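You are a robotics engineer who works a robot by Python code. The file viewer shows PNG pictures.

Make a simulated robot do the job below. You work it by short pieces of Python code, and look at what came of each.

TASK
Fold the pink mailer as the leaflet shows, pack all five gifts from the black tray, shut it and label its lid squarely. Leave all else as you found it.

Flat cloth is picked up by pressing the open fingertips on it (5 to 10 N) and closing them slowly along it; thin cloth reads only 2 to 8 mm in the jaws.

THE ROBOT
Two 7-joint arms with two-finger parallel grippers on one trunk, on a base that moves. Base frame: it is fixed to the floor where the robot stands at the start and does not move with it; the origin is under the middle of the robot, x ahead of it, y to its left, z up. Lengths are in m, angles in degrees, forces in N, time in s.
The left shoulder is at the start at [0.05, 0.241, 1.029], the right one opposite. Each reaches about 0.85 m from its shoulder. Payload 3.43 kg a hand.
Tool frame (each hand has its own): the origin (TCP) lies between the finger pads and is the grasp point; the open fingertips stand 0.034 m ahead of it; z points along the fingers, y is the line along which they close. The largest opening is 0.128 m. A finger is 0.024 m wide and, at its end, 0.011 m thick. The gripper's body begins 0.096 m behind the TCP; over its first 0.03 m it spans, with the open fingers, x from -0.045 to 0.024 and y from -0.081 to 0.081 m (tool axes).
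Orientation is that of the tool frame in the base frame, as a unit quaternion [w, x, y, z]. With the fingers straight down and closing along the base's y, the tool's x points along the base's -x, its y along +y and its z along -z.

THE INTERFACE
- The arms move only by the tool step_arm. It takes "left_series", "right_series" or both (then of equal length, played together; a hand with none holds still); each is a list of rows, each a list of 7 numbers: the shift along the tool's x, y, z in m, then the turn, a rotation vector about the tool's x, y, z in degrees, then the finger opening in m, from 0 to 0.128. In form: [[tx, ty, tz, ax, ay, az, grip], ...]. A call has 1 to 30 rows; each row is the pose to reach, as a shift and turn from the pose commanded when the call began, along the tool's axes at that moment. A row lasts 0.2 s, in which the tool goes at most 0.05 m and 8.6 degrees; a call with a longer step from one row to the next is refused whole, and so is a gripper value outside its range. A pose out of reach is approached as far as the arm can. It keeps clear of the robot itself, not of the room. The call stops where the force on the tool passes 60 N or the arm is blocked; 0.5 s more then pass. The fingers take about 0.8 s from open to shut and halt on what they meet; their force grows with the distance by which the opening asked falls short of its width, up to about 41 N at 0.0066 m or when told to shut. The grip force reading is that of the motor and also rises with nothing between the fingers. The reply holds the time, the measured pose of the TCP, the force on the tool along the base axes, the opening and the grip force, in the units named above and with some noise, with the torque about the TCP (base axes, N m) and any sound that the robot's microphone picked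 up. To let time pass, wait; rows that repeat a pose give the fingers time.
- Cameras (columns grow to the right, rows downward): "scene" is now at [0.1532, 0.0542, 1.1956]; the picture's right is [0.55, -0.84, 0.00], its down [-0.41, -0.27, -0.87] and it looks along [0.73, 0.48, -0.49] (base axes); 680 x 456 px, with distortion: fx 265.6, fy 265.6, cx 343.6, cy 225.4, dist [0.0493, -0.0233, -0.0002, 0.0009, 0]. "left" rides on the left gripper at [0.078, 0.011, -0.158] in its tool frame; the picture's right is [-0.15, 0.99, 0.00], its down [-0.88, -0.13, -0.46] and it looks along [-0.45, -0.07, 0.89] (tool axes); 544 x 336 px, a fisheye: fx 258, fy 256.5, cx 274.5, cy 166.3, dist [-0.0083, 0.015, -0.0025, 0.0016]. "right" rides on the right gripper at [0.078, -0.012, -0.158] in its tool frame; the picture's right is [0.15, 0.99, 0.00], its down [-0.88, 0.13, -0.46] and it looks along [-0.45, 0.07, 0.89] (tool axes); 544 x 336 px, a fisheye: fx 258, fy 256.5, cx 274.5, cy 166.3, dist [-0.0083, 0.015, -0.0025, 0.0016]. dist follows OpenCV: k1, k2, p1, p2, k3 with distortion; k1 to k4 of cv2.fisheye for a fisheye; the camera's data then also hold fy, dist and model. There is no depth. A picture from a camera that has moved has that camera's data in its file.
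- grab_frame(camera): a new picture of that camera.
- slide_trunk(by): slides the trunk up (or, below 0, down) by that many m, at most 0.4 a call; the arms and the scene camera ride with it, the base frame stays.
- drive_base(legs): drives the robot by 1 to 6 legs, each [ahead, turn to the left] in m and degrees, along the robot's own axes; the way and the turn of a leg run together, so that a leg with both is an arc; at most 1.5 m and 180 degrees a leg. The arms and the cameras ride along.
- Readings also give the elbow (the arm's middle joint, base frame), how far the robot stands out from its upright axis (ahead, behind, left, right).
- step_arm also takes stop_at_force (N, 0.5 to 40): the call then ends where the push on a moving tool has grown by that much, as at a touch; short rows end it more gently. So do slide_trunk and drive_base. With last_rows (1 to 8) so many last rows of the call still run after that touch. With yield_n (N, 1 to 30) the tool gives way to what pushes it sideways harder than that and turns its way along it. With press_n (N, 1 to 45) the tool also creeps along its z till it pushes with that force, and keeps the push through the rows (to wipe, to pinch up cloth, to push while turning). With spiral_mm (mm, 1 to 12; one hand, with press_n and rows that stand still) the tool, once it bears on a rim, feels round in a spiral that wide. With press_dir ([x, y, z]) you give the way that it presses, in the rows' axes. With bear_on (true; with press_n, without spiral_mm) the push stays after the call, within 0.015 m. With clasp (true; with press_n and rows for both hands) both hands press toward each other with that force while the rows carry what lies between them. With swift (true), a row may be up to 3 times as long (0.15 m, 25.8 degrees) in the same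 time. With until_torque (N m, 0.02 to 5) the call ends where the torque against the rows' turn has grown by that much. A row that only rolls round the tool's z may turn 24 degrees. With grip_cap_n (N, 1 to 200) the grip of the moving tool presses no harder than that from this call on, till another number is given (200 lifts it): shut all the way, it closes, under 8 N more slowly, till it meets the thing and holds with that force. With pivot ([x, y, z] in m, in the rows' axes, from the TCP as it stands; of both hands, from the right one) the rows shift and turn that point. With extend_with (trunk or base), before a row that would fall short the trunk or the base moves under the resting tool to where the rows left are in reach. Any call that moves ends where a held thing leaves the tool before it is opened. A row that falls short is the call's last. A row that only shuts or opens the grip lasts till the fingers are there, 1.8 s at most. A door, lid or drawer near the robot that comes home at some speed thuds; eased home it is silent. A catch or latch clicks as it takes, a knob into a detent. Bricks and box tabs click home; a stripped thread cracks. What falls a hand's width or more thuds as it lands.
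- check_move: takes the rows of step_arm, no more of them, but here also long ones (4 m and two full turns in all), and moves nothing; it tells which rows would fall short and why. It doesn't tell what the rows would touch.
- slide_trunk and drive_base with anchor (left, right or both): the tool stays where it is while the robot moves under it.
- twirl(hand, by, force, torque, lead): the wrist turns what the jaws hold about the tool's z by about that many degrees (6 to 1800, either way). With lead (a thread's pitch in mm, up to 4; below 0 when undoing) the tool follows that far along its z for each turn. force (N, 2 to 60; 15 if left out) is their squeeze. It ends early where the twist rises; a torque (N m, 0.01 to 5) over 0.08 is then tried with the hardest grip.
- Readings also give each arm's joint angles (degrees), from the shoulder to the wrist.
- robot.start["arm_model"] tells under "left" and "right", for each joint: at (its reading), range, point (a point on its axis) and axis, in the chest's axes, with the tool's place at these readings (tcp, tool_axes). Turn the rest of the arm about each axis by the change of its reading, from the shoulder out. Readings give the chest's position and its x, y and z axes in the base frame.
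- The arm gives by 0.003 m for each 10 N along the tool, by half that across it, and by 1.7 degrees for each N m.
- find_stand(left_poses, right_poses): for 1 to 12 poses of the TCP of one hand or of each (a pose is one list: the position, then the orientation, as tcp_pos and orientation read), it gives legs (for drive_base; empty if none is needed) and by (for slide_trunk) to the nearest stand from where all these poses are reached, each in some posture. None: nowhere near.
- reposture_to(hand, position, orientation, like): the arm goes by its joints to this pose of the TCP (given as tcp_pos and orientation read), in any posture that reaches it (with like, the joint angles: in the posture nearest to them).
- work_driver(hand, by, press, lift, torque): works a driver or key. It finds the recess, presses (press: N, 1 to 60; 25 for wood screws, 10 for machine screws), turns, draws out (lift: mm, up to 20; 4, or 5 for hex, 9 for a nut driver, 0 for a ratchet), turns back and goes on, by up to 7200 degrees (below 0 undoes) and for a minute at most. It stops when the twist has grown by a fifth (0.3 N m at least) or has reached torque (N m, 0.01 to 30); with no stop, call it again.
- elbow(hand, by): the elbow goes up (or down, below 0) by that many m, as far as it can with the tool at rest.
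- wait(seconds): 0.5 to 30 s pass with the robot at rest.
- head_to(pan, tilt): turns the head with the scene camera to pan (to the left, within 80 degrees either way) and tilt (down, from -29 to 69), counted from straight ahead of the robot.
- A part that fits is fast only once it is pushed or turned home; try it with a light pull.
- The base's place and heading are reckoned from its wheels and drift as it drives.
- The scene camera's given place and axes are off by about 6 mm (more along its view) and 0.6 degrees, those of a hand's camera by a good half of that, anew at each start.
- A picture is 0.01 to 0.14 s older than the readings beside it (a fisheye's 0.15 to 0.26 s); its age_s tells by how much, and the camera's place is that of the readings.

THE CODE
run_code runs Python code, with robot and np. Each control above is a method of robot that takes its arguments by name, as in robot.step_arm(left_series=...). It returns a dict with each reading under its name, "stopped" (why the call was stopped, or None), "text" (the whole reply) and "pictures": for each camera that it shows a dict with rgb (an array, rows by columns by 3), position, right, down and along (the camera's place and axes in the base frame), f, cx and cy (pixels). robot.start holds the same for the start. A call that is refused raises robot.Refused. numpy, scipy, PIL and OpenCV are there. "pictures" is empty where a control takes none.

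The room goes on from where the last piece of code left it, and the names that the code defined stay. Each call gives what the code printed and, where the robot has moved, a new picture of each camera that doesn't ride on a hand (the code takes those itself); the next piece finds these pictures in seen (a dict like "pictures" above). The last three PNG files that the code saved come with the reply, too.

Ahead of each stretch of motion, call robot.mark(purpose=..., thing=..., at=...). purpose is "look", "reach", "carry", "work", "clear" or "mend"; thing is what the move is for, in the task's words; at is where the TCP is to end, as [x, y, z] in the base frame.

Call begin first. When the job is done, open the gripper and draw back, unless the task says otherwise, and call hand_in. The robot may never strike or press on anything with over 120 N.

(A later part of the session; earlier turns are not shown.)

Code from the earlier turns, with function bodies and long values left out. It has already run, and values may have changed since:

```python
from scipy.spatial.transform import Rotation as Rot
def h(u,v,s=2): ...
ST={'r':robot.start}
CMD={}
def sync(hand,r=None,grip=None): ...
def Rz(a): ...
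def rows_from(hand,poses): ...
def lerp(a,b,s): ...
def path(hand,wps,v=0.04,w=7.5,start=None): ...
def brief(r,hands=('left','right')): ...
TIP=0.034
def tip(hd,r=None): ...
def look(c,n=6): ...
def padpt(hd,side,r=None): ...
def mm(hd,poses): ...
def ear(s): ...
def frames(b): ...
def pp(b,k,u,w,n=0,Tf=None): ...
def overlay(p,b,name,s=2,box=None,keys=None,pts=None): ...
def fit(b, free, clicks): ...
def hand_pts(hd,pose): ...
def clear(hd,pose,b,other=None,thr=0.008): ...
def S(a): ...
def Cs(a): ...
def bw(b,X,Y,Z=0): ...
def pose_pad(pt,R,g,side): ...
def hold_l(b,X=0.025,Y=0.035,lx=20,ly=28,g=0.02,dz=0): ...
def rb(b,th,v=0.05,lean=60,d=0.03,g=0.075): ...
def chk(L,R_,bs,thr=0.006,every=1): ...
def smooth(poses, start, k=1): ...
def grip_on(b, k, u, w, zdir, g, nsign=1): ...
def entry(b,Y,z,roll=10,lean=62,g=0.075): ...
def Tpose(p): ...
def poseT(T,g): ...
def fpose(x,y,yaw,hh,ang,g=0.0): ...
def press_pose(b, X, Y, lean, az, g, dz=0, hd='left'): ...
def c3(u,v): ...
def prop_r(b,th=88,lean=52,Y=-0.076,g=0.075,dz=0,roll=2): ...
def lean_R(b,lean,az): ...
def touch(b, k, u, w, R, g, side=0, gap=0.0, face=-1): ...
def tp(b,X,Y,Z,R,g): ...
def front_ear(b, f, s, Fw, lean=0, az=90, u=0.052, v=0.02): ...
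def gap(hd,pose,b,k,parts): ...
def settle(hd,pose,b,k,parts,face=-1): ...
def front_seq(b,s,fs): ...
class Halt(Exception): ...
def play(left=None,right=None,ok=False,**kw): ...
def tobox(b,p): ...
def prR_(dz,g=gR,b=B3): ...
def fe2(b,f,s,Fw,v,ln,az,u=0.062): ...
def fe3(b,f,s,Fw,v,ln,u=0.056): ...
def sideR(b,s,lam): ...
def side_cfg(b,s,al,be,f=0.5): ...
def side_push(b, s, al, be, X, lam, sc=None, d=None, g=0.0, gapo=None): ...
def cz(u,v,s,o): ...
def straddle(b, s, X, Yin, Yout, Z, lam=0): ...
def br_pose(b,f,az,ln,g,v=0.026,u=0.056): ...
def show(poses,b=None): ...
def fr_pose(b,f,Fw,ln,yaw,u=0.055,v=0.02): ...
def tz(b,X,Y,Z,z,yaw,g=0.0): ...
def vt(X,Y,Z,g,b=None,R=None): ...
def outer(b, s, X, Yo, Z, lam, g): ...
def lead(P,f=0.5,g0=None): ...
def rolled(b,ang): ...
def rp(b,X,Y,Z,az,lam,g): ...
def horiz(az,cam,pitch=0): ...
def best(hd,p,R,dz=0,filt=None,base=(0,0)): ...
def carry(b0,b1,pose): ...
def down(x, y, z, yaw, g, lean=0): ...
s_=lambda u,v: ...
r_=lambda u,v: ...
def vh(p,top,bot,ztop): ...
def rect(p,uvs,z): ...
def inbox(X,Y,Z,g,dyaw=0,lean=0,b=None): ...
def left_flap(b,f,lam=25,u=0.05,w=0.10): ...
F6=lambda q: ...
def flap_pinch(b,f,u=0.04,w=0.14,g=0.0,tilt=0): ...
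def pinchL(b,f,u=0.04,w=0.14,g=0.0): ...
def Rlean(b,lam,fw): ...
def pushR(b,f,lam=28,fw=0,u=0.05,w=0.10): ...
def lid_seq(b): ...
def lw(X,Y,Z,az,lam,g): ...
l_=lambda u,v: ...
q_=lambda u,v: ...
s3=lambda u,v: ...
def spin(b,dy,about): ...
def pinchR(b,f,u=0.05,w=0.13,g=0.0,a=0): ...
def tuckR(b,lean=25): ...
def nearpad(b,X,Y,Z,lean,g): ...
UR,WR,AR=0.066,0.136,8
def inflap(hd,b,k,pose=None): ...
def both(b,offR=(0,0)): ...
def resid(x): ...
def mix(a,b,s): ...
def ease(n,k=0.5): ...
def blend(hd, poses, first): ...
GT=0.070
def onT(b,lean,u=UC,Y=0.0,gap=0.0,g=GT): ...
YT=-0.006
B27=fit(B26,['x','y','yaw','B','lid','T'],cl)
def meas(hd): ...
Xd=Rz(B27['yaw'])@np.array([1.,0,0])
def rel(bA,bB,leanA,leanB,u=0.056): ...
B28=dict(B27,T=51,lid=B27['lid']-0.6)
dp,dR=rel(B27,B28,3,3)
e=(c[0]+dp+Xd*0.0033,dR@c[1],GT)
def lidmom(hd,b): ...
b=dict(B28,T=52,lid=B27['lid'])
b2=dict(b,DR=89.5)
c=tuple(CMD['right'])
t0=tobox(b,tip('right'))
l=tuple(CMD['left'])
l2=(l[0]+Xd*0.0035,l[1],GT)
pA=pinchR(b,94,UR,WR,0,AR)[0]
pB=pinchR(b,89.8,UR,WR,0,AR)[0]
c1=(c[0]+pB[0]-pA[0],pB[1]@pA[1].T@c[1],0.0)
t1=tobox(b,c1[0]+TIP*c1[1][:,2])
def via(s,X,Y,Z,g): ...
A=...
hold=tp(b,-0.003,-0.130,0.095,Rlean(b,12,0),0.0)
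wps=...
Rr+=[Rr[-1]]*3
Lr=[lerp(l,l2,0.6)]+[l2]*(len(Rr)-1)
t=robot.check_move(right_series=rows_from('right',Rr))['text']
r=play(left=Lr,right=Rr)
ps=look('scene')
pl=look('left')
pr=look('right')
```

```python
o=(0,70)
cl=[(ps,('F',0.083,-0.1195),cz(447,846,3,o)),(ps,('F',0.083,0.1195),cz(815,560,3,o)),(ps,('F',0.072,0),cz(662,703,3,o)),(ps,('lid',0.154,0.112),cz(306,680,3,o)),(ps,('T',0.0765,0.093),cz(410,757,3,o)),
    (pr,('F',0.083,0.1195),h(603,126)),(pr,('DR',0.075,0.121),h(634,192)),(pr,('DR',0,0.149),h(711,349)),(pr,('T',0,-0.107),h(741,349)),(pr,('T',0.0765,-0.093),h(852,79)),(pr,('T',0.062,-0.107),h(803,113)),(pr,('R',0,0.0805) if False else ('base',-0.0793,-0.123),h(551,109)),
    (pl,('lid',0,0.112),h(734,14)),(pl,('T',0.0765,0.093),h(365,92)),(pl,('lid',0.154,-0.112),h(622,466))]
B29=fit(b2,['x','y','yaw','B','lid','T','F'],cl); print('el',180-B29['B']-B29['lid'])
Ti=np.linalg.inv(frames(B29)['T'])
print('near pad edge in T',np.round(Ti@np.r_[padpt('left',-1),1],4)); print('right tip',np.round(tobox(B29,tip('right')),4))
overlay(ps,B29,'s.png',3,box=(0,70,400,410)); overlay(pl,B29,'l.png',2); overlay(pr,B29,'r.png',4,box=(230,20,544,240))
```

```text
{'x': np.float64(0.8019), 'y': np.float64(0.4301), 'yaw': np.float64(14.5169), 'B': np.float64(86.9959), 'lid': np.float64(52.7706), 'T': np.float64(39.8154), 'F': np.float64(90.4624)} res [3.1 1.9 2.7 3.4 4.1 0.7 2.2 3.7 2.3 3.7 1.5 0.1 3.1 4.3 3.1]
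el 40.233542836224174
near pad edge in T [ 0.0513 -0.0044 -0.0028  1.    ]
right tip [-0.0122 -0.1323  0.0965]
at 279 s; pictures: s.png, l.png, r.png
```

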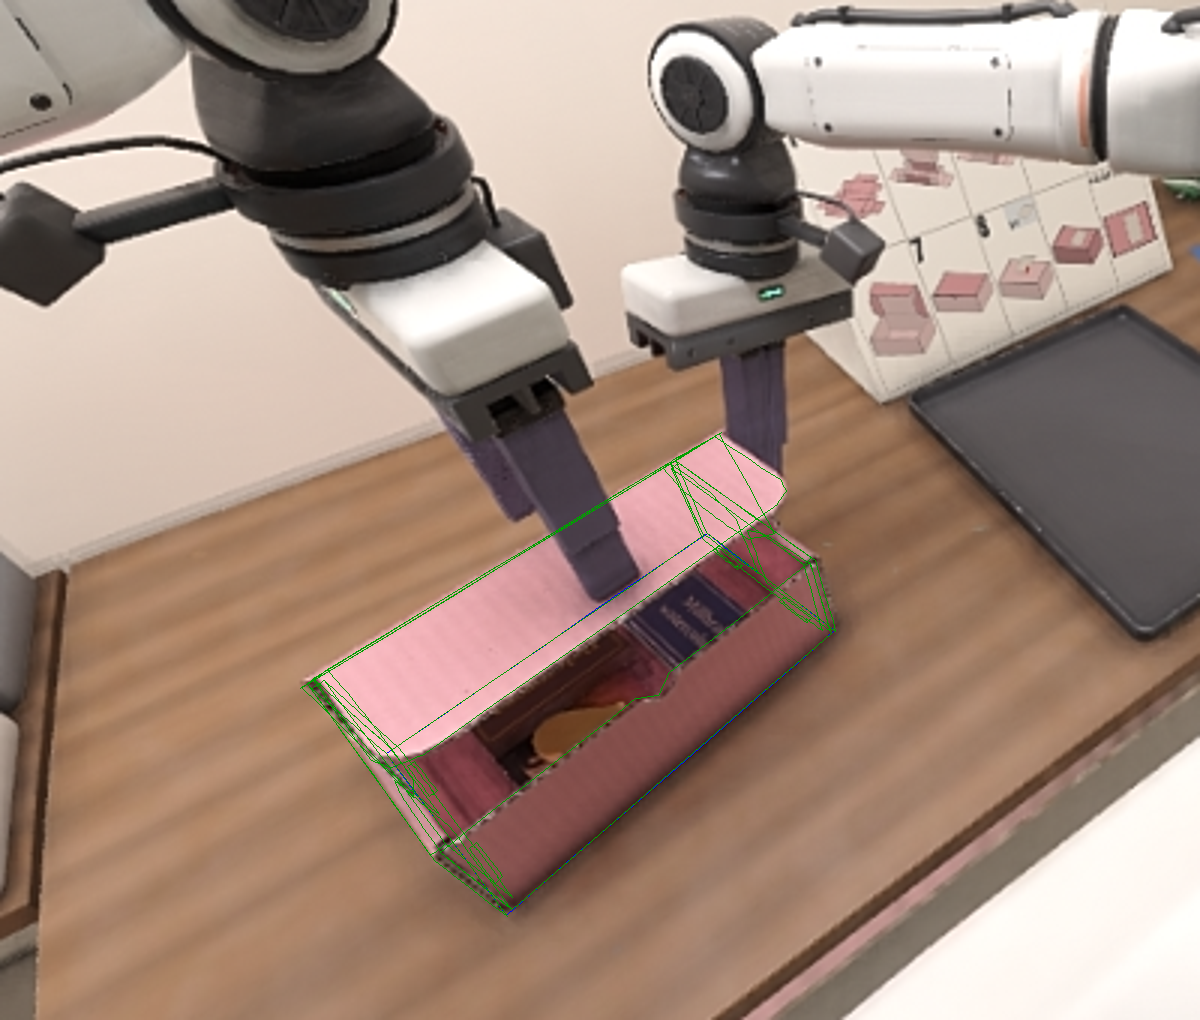

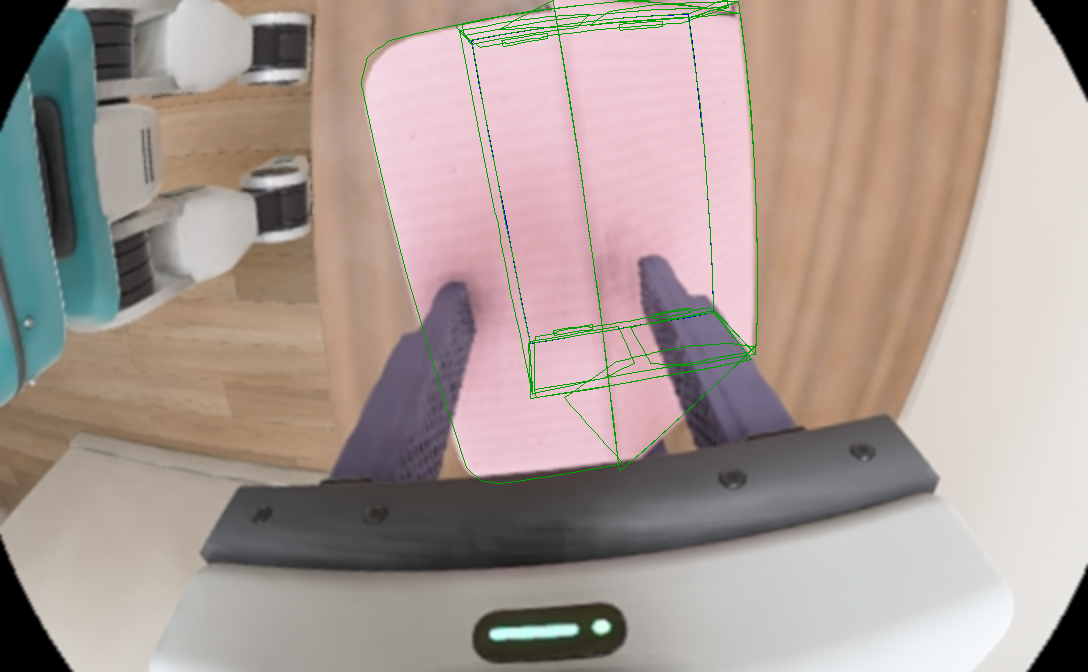

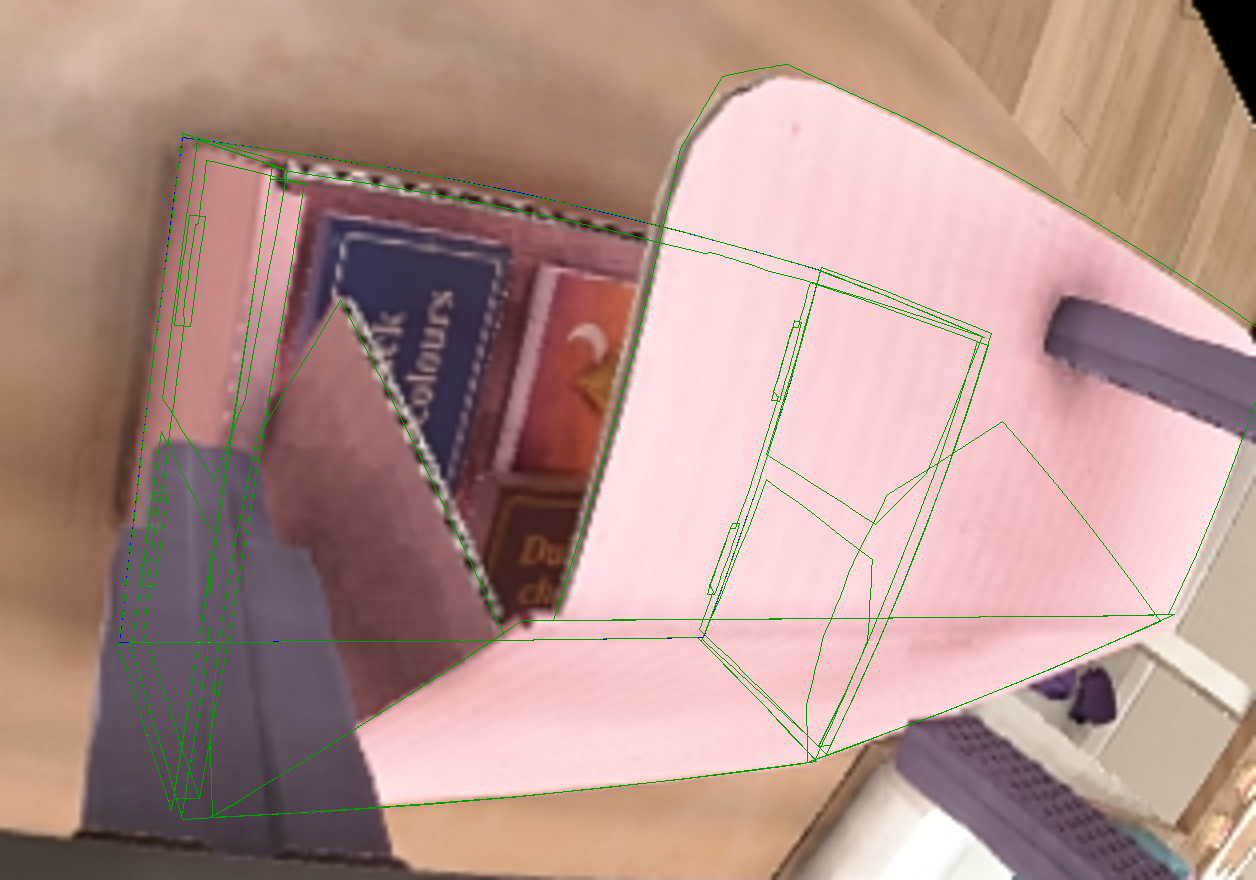

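```python
sync('right',ST['r'],grip=0.0)
b=B29
q=tp(b,-0.011,-0.1292,0.0945,CMD['right'][1],0.0)
pd=CMD['right'][1].T@(Rz(b['yaw'])@np.array([0,S(3),-Cs(3)]))
robot.mark(purpose='work',thing='hold the pink mailer down by its right wall',at=[float(v) for v in tp(b,-0.011,-0.1292,0.0835,CMD['right'][1],0.0)[0]])
r=play(right=[q]*8,press_n=26,bear_on=True,press_dir=[float(v) for v in pd]); brief(r,('left',))
print('right tip',np.round(tobox(B29,tip('right')),4))
ps=look('scene'); pl=look('left'); pr=look('right')
overlay(pr,B29,'r.png',4,box=(230,20,544,240))
```

```text
right pos [0.8257 0.2969 0.9657] F [-3.7, -4.0, 26.2] T [0.2, 0.4, 0.09] w 0.0 ff 18.1 err [0. 0. 0.] 0.0
  > left_mean force: [-0.39, -0.31, 1.97]
  > right_mean force: [-2.62, -1.85, 16.19]
  > right_still pressing with: 26
  > right joints allow a turn about the tool's z of: [150.0, -190.0]
  > stops so far: 1, the hardest at 63 N
  left pos [0.751  0.411  1.0739] F [0.1, -1.8, 1.5] T [-0.06, 0.11, 0.07] w 0.0698 ff 0.3 err [-0.2 -0.7 -0.8] 0.4
  > left_mean force: [-0.39, -0.31, 1.97]
  > right_mean force: [-2.62, -1.85, 16.19]
  > right_still pressing with: 26
  > right joints allow a turn about the tool's z of: [150.0, -190.0]
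  > stops so far: 1, the hardest at 63 N
right tip [-0.0103 -0.1275  0.081 ]
at 281 s; pictures: scene, r.png
```

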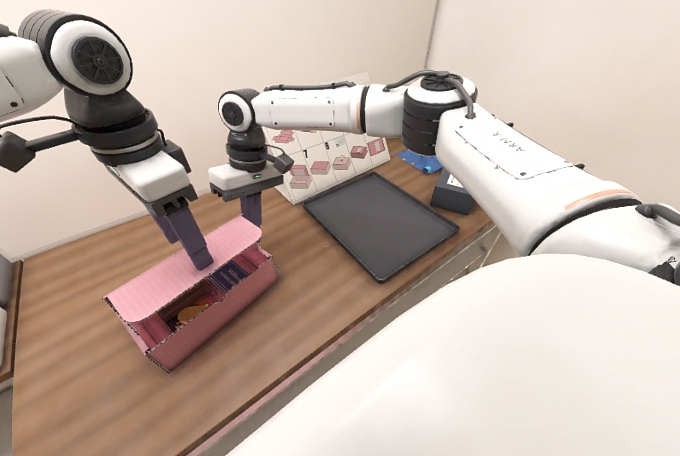

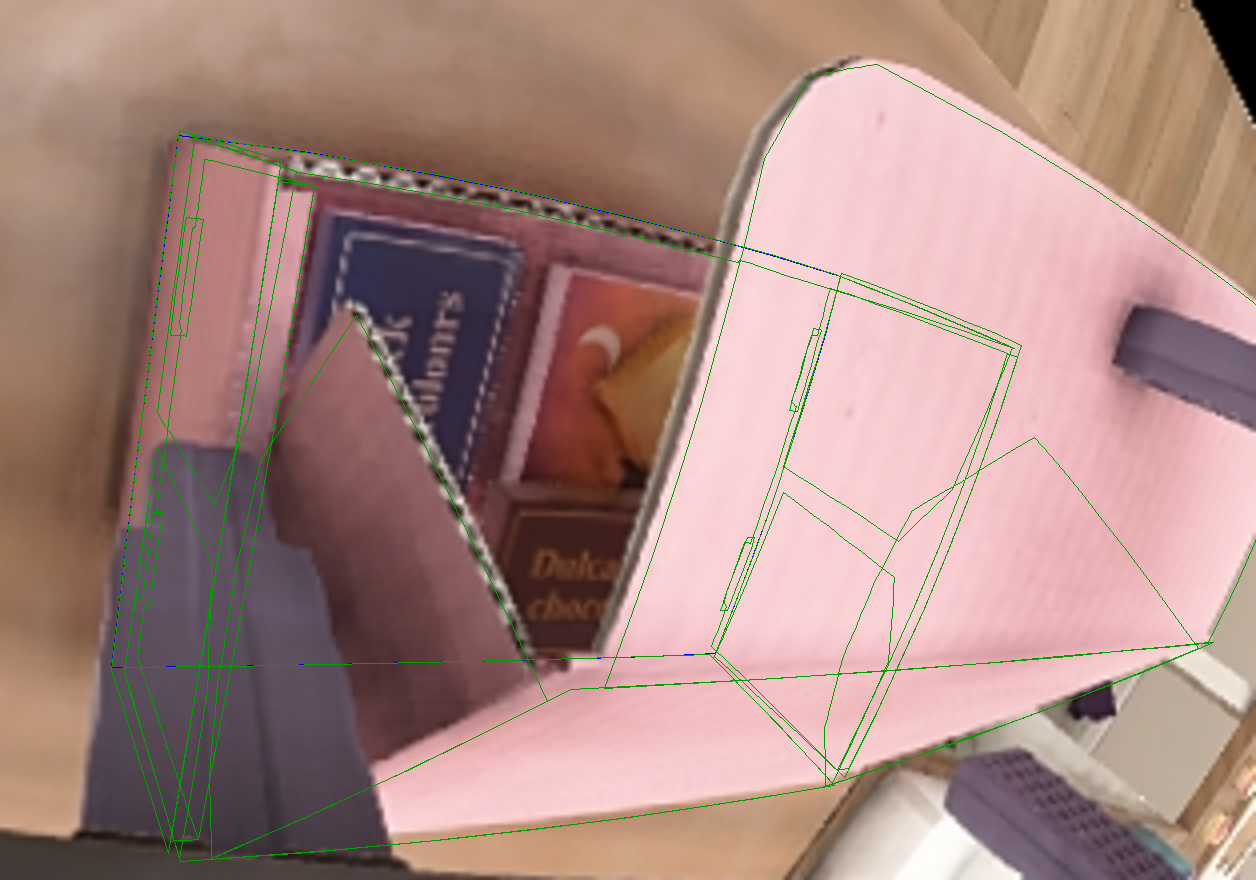

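```python
o3=(230,20)
cl=[(pr,('F',0.083,0.1195),cz(290,163,4,o3)),(pr,('DR',0.075,0.121),cz(350,307,4,o3)),(pr,('DR',0,0.149),cz(533,660,4,o3)),(pr,('T',0,-0.107),cz(598,652,4,o3)),(pr,('T',0.062,-0.107),cz(757,135,4,o3)),(pr,('T',0.0765,-0.093),cz(872,60,4,o3)),(pr,('base',-0.0793,-0.123),cz(176,140,4,o3)),
    (pr,('lid',0,0.112),cz(832,780,4,o3)),(ps,('F',0.083,-0.1195),(149.0,351.7)),(ps,('F',0.072,0),(220.5,304.0))]
B30=fit(B29,['x','y','yaw','B','lid','T'],cl); print('el',180-B30['B']-B30['lid'])
Ti=np.linalg.inv(frames(B30)['T'])
print('near pad edge in T',np.round(Ti@np.r_[padpt('left',-1),1],4))
overlay(ps,B30,'s.png',3,box=(0,70,400,410)); overlay(pl,B30,'l.png',2); overlay(pr,B30,'r.png',4,box=(230,20,544,240))
```

```text
{'x': np.float64(0.7986), 'y': np.float64(0.4301), 'yaw': np.float64(15.5682), 'B': np.float64(85.48), 'lid': np.float64(56.2622), 'T': np.float64(34.8002)} res [1.9 1.8 2.4 1.2 0.4 5.2 2.1 0.7 3.5 2. ]
el 38.257768575147566
near pad edge in T [ 0.0494 -0.0045 -0.0056  1.    ]
at 281 s; pictures: s.png, l.png, r.png
```

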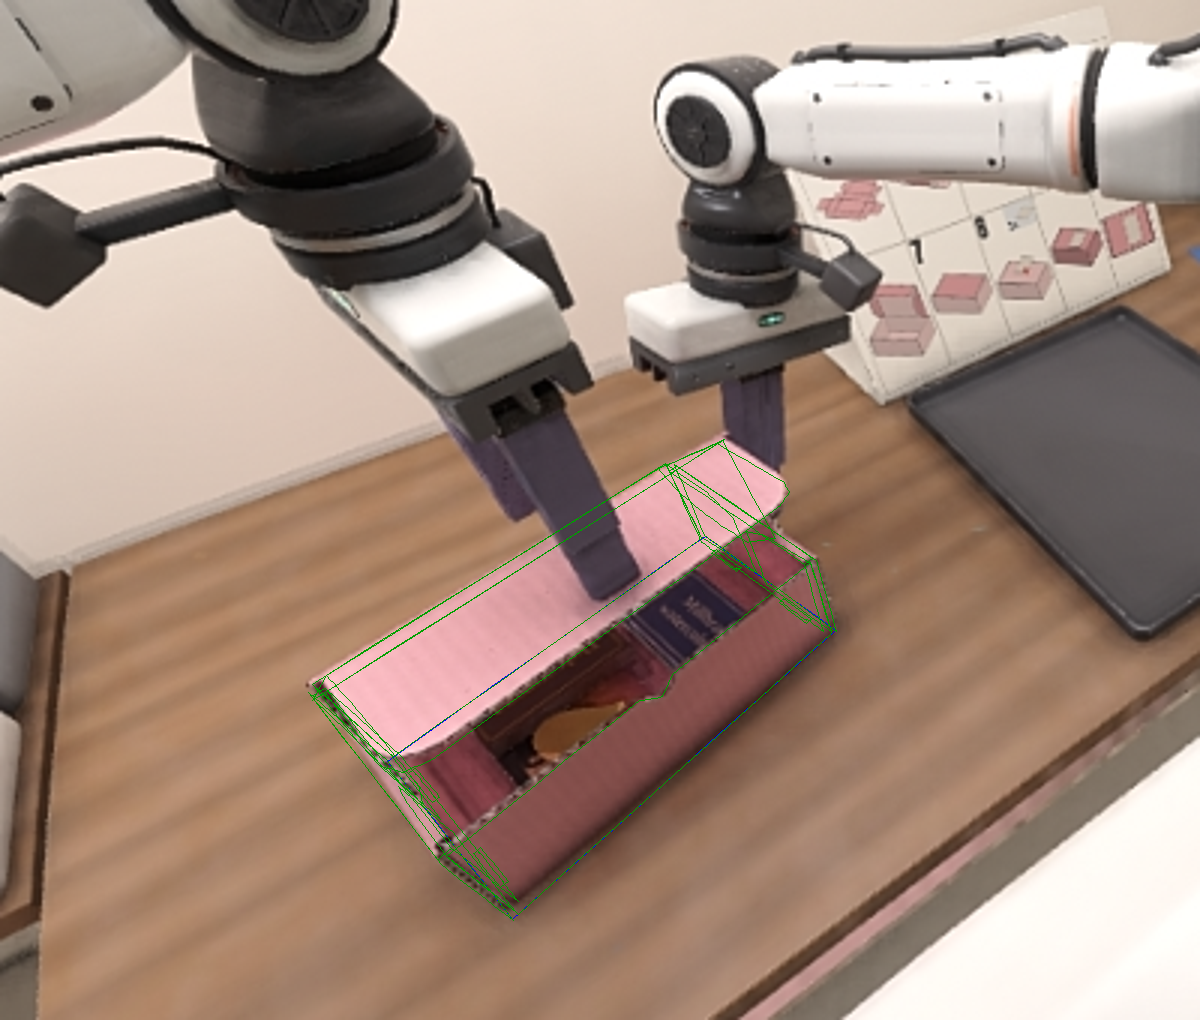

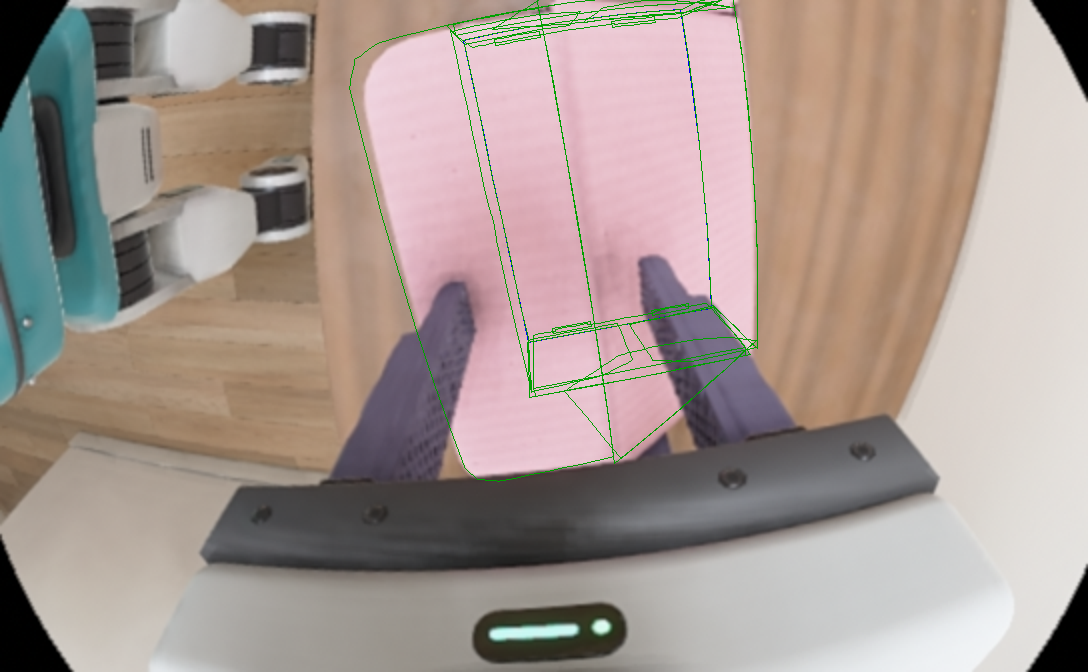

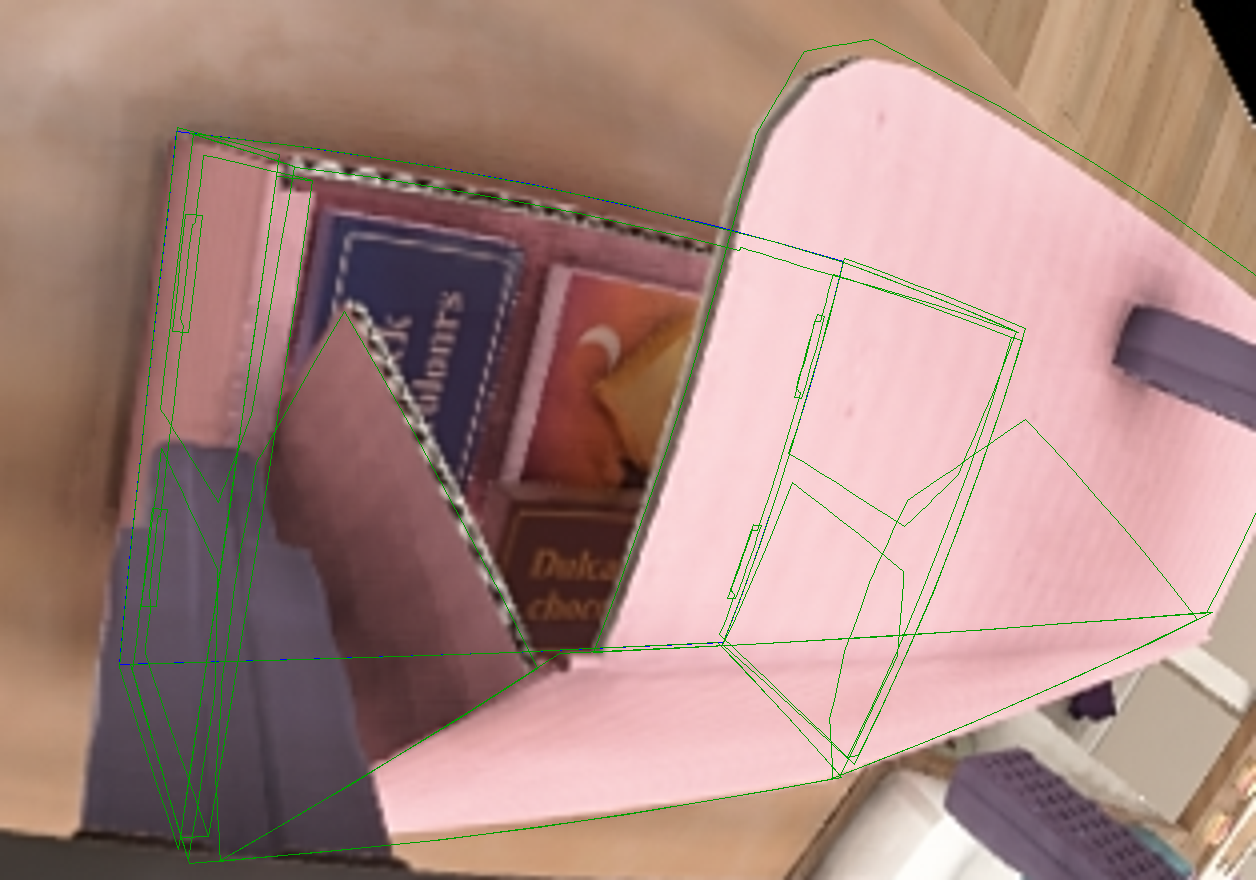

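```python
cl+= [(pl,('lid',0.154,0.112),h(553,6)),(pl,('lid',0.154,-0.112),h(622,463)),(pl,('lid',0,0.112),h(735,12)),(pl,('T',0.0765,0.093),h(364,92)),(pr,('lid',0.154,0.112),cz(1208,638,4,o3)),
      (ps,('lid',0.154,0.112),cz(306,685,3,o)),(ps,('lid',0.154,-0.112),cz(724,436,3,o))]
B30=fit(B29,['x','y','yaw','B','lid','T'],cl); print('el',180-B30['B']-B30['lid'])
Ti=np.linalg.inv(frames(B30)['T'])
pe=Ti@np.r_[padpt('left',-1),1]; print('near pad edge in T',np.round(pe,4))
b=B30; U=float(pe[0]); sync('left',ST['r'],grip=GT); c=tuple(CMD['left'])
def leanT(T): return float(np.interp(T,[38,55,70,80,90,106],[3,6,14,19,22,22]))
def tuckpose(T,el,u=None,lean=None):
    cc=dict(b,T=T,lid=180-b['B']-el); return onT(cc,leanT(T) if lean is None else lean,u or U,YT),cc
el0=180-b['B']-b['lid']
p0,_=tuckpose(b['T'],el0); print('offset',np.round(Rz(-b['yaw'])@(c[0]-p0[0])*1000,1),np.round(Rot.from_matrix(c[1]@p0[1].T).as_rotvec(degrees=True),1))
for T in (45,52,60,70,80,90,100,106):
    q,cc=tuckpose(T,el0-1.5*(T-38)/68); print(T,np.round(tobox(b,q[0]+q[1]@np.array([0,-GT/2,TIP]))*1000),clear('left',q,cc,meas('right'),0.012))
```

```text
{'x': np.float64(0.8014), 'y': np.float64(0.4285), 'yaw': np.float64(14.3066), 'B': np.float64(86.4463), 'lid': np.float64(54.1993), 'T': np.float64(37.8709)} res [1.  1.1 5.1 3.7 0.2 4.  2.6 4.1 2.  2.9 4.8 3.9 3.1 4.5 0.8 1.7 0.6]
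el 39.3543938492049
near pad edge in T [ 0.0517 -0.004  -0.0048  1.    ]
offset [-0.   1.5  2.4] [ 0.1  0.1 -0.7]
45 [-87.  -6. 176.] {'f+1/lid': 11.1, 'f-1/T': 0.0}
52 [-86.  -6. 170.] {'f+1/lid': 7.8, 'f-1/T': 0.0}
60 [-84.  -6. 162.] {'f+1/lid': 6.3, 'f-1/T': 0.0}
70 [-81.  -6. 153.] {'f+1/lid': 6.2, 'f-1/T': 0.0}
80 [-76.  -6. 145.] {'f+1/lid': 6.9, 'f-1/T': 0.0}
90 [-70.  -6. 138.] {'f+1/lid': 7.5, 'f-1/T': 0.0}
100 [-63.  -6. 133.] {'f+1/lid': 7.9, 'f-1/T': 0.0}
106 [-58.  -6. 130.] {'f+1/lid': 9.1, 'f-1/T': 0.0}
at 281 s; pictures: none, as the robot has not moved
```

```python
Xd=Rz(b['yaw'])@np.array([1.,0,0])
def tk(T,off=0.002):
    q,cc=tuckpose(T,el0-1.5*(T-38)/68); return (q[0]+Xd*off,q[1],q[2]),cc
seq=[tk(T) for T in (39,46,53,60,66)]
LT=[s_[0] for s_ in seq]
robot.mark(purpose='work',thing='tuck flap of the pink mailer',at=[float(v) for v in LT[-1][0]])
r=play(left=LT+[LT[-1]]*3); brief(r,('right',))
B31=seq[-1][1]; print(lidmom('left',B31))
ps=look('scene'); pl=look('left'); pr=look('right')
overlay(ps,B31,'s.png',3,box=(0,70,400,410)); overlay(pl,B31,'l.png',2); overlay(pr,B31,'r.png',4,box=(230,20,544,240))
```

```text
left pos [0.7486 0.4117 1.05  ] F [-2.4, -1.6, 3.2] T [-0.03, 0.28, 0.09] w 0.0702 ff 1.5 err [-2.8  2.1  1.2] 0.5
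  > left_mean force: [-3.86, -1.18, 3.05]
  > right_mean force: [-3.18, -3.72, 25.48]
  > right_still pressing with: 26
  > left joints allow a turn about the tool's z of: [170.0, -170.0]
  > stops so far: 1, the hardest at 63 N
  right pos [0.8257 0.2969 0.9658] F [-3.4, -2.9, 24.3] T [0.17, 0.32, 0.09] w 0.0 ff 17.9 err [0.  0.  0.1] 0.2
  > left_mean force: [-3.86, -1.18, 3.05]
  > right_mean force: [-3.18, -3.72, 25.48]
  > right_still pressing with: 26
  > left joints allow a turn about the tool's z of: [170.0, -170.0]
  > stops so far: 1, the hardest at 63 N
(0.239, array([-4.03, -0.19,  3.05]))
at 283 s; pictures: scene, s.png, l.png, r.png
```

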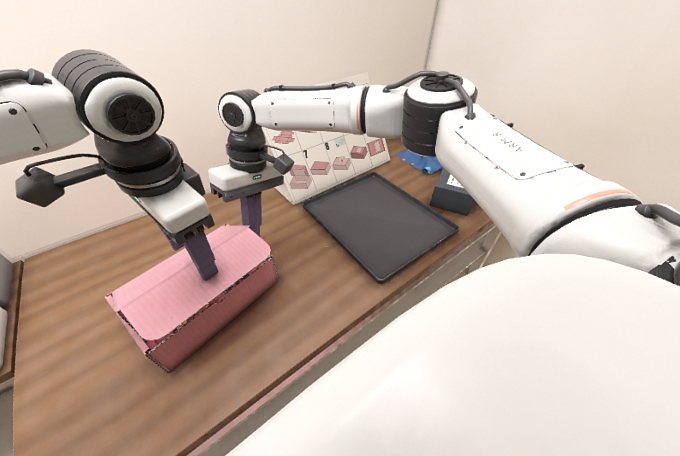

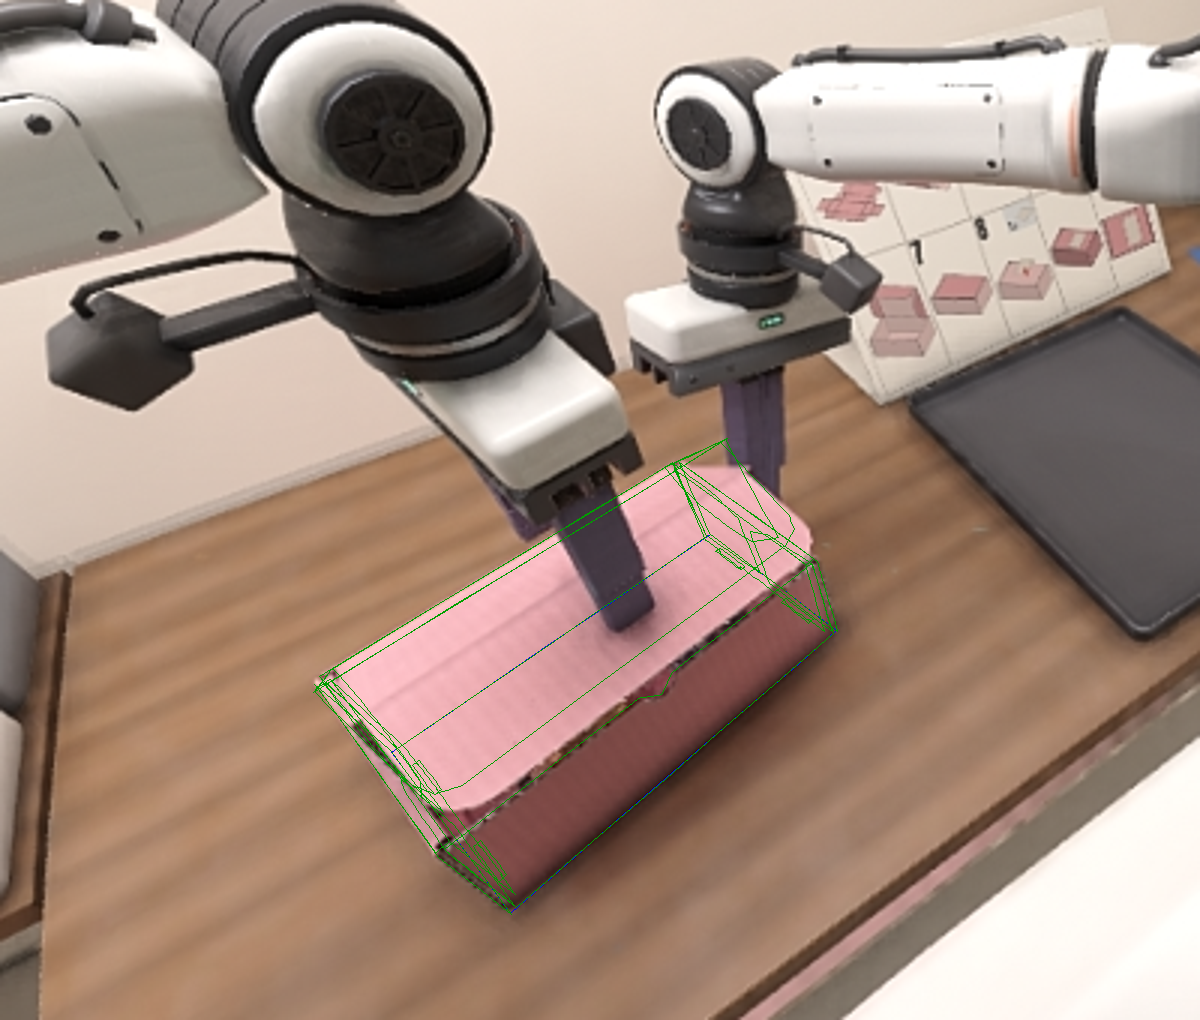

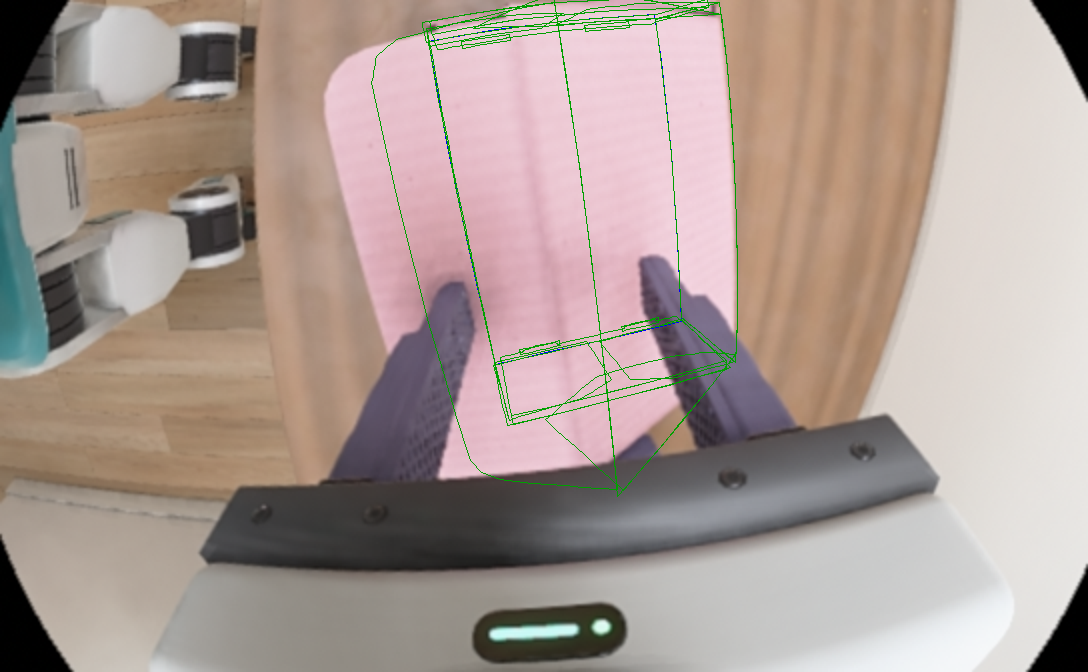

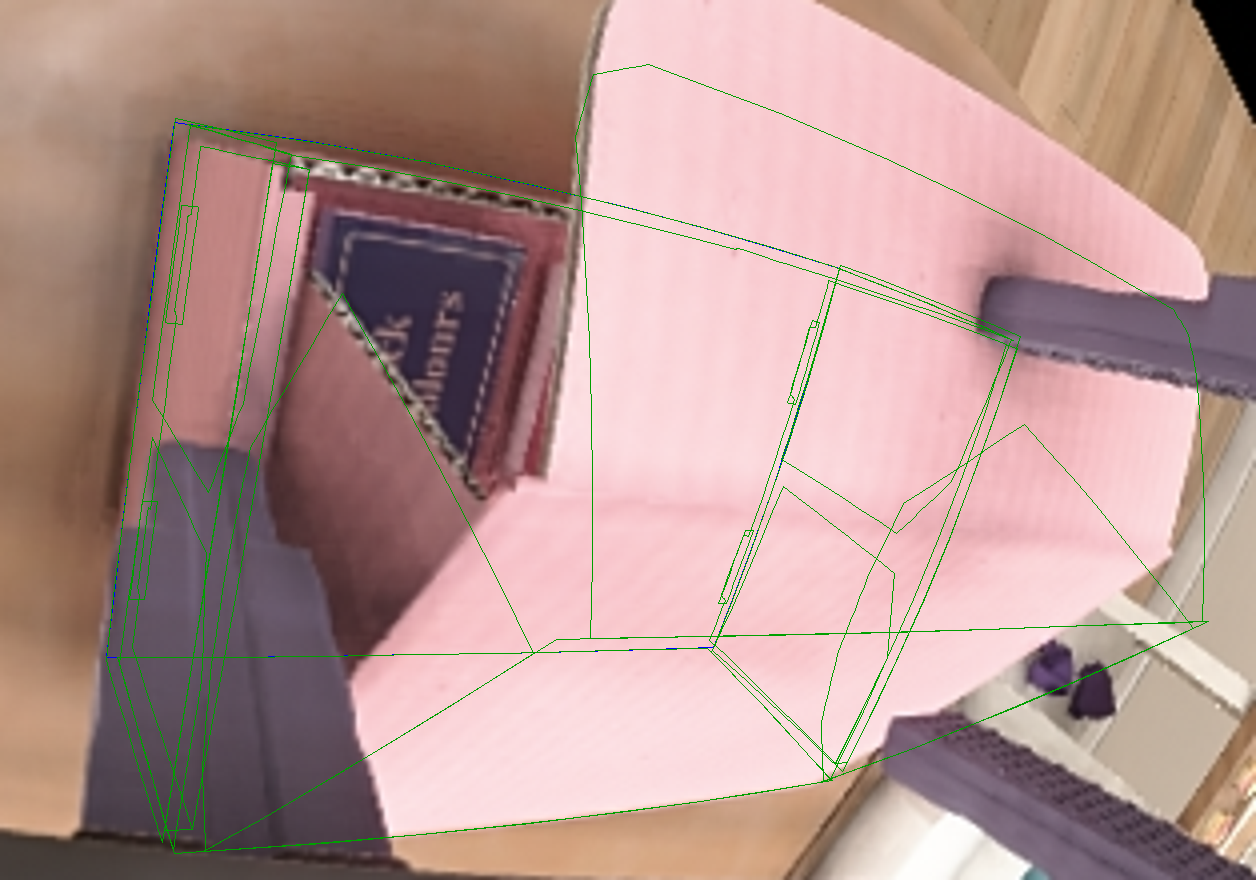

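```python
cl=[(pr,('F',0.083,0.1195),cz(290,163,4,o3)),(pr,('DR',0.075,0.121),cz(314,275,4,o3)),(pr,('DR',0,0.149),cz(483,494,4,o3)),(pr,('T',0,-0.107),cz(542,478,4,o3)),(pr,('lid',0.154,0.112),cz(1170,549,4,o3)),(pr,('T',0.072,0.103),cz(1198,252,4,o3)),
    (pl,('lid',0.154,0.112),h(510,6)),(pl,('lid',0,0.112),h(714,12)),(pl,('T',0.0765,0.093),h(324,100)),(pl,('F',0.083,-0.1195),h(429,29)),
    (ps,('lid',0.154,-0.112),cz(750,466,3,o)),(ps,('lid',0.154,0.112),cz(355,722,3,o)),(ps,('F',0.083,-0.1195),cz(447,846,3,o)),(ps,('F',0.072,0),cz(662,700,3,o)),(ps,('T',0.0765,0.093),cz(465,810,3,o))]
B31=fit(dict(B30,lid=64,T=30),['x','y','yaw','B','lid','T'],cl); print('el',180-B31['B']-B31['lid'])
Ti=np.linalg.inv(frames(B31)['T'])
print('near pad edge in T',np.round(Ti@np.r_[padpt('left',-1),1],4),'box',np.round(tobox(B31,padpt('left',-1)),4),'far',np.round(tobox(B31,padpt('left',1)),4))
print('edge',np.round(tobox(B31,pp(B31,'T',0.0765,0)),4),'hinge',np.round(tobox(B31,pp(B31,'T',0,0)),4))
overlay(ps,B31,'s.png',3,box=(0,70,400,410)); overlay(pl,B31,'l.png',2); overlay(pr,B31,'r.png',4,box=(230,0,544,220))
```

```text
{'x': np.float64(0.8026), 'y': np.float64(0.4283), 'yaw': np.float64(14.4807), 'B': np.float64(87.2012), 'lid': np.float64(62.5108), 'T': np.float64(43.3538)} res [0.6 4.3 1.4 1.3 2.2 2.4 1.7 3.8 1.4 0.4 0.9 2.6 0.8 2.3 7.3]
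el 30.288009070835763
near pad edge in T [ 0.0341 -0.0024 -0.0055  1.    ] box [-0.0841 -0.0024  0.1582] far [-0.0153 -0.0029  0.1721]
edge [-0.1241  0.      0.1433] hinge [-0.0496  0.      0.1606]
at 283 s; pictures: s.png, l.png, r.png
```

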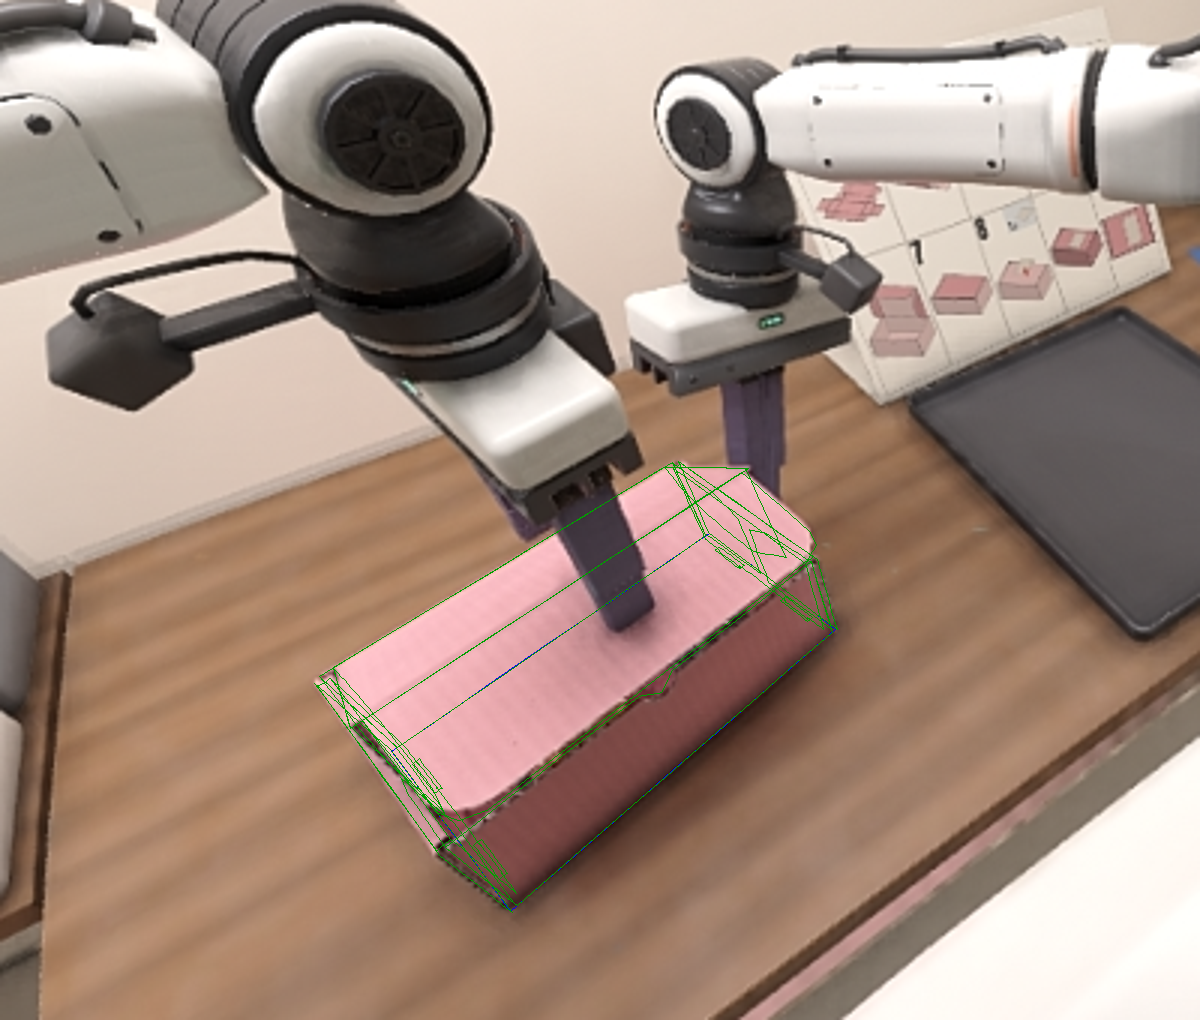

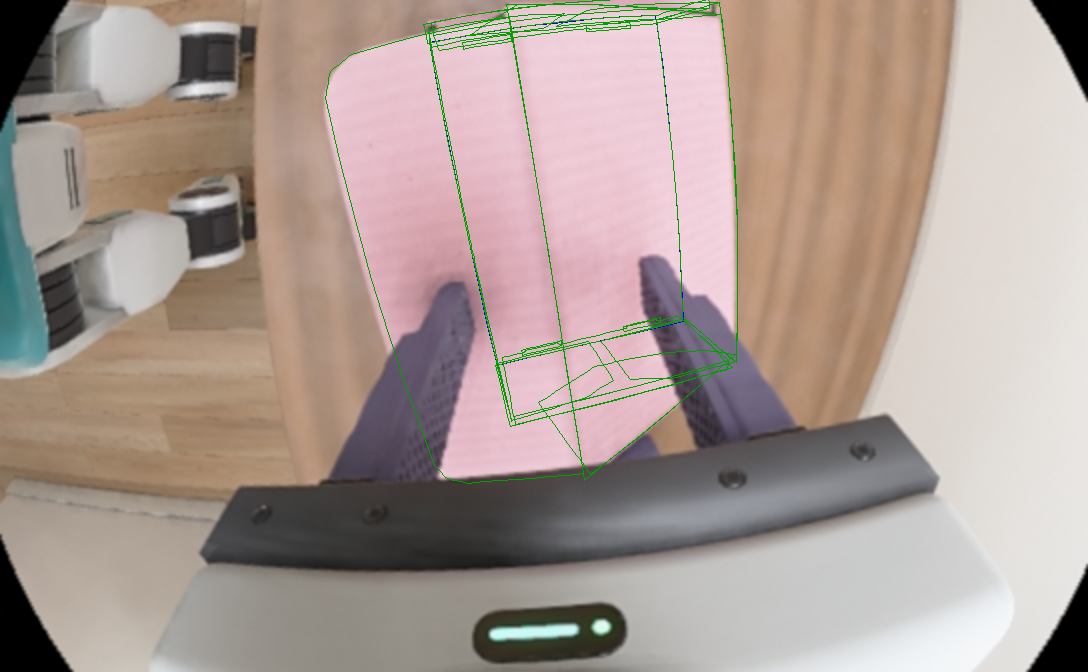

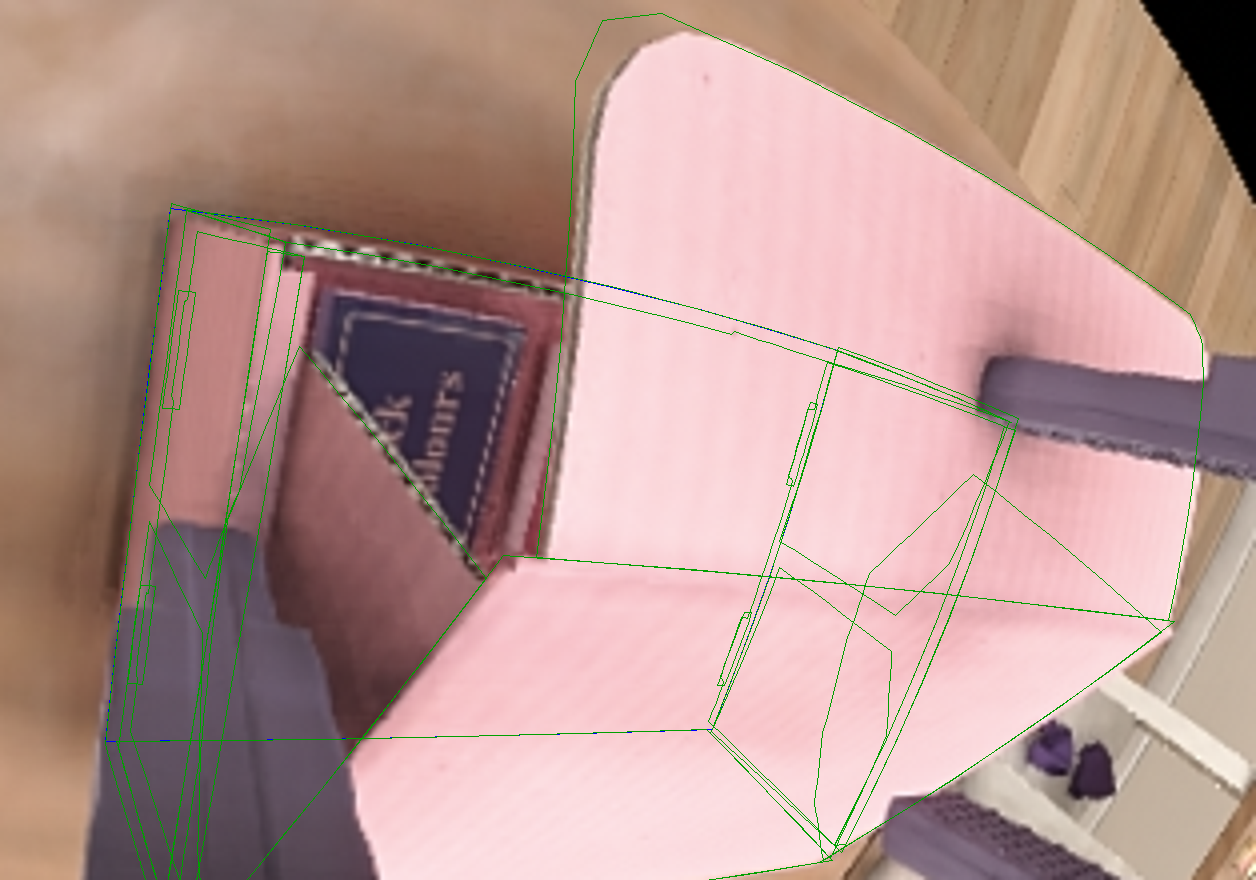

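```python
b=B31; sync('left',ST['r'],grip=GT); c=tuple(CMD['left']); YT=-0.003
def NP(X,Z,lean,g,bb=None): return nearpad(bb or b,X,YT,Z,lean,g)
GH=0.110
Lr=[NP(-0.087,0.164,7,0.082),NP(-0.098,0.169,2,0.097),NP(-0.112,0.172,-3,0.108),NP(-0.125,0.172,-7,GH),NP(-0.133,0.169,-9.5,GH),NP(-0.135,0.166,-10,GH)]
for q in Lr: print(np.round(tobox(b,q[0]+q[1]@np.array([0,q[2]/2,TIP]))*1000),{k:v for k,v in clear('left',q,dict(b,T=20),meas('right'),0.01).items()})
t=robot.check_move(left_series=rows_from('left',Lr))['text']; print(t); assert 'every row' in t
robot.mark(purpose='mend',thing='tuck flap of the pink mailer',at=[float(v) for v in Lr[-1][0]])
r=play(left=Lr+[Lr[-1]]*3); brief(r,('right',)); print(lidmom('left',b))
ps=look('scene'); pl=look('left'); pr=look('right')
bq=dict(b,T=20)
overlay(ps,bq,'s.png',3,box=(0,70,400,410)); overlay(pl,bq,'l.png',2); overlay(pr,bq,'r.png',4,box=(230,0,544,220))
```

```text
[ -6.  -3. 174.] {'f-1/T': -6.6}
[ -1.  -3. 172.] {'f-1/T': -3.3}
[ -4.  -3. 166.] {'f-1/T': -2.5}
[-16.  -3. 159.] {'f-1/T': -1.7}
[-25.  -3. 151.] {'f+1/lid': 2.8, 'f-1/T': 5.6}
[-27.  -3. 147.] {'f+1/lid': -0.9, 'f-1/T': 7.0}
every row is in reach
  left pos [0.7333 0.4075 1.0388] F [0.9, -0.1, 2.3] T [0.03, -0.15, -0.01] w 0.1096 ff 0.1 err [ 2.5  0.9 -2.6] 0.7
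  > left_mean force: [1.14, 0.62, 1.78]
  > right_mean force: [-3.56, -3.49, 25.62]
  > right_still pressing with: 26
  > left joints allow a turn about the tool's z of: [160.0, -200.0]
  > stops so far: 1, the hardest at 63 N
  right pos [0.8258 0.297  0.9656] F [-3.5, -3.7, 25.5] T [0.15, 0.41, 0.12] w 0.0 ff 17.4 err [ 0.1  0.1 -0.1] 0.0
  > left_mean force: [1.14, 0.62, 1.78]
  > right_mean force: [-3.56, -3.49, 25.62]
  > right_still pressing with: 26
  > left joints allow a turn about the tool's z of: [160.0, -200.0]
  > stops so far: 1, the hardest at 63 N
(0.256, array([1.26, 0.32, 1.78]))
at 285 s; pictures: scene, s.png, l.png, r.png
```

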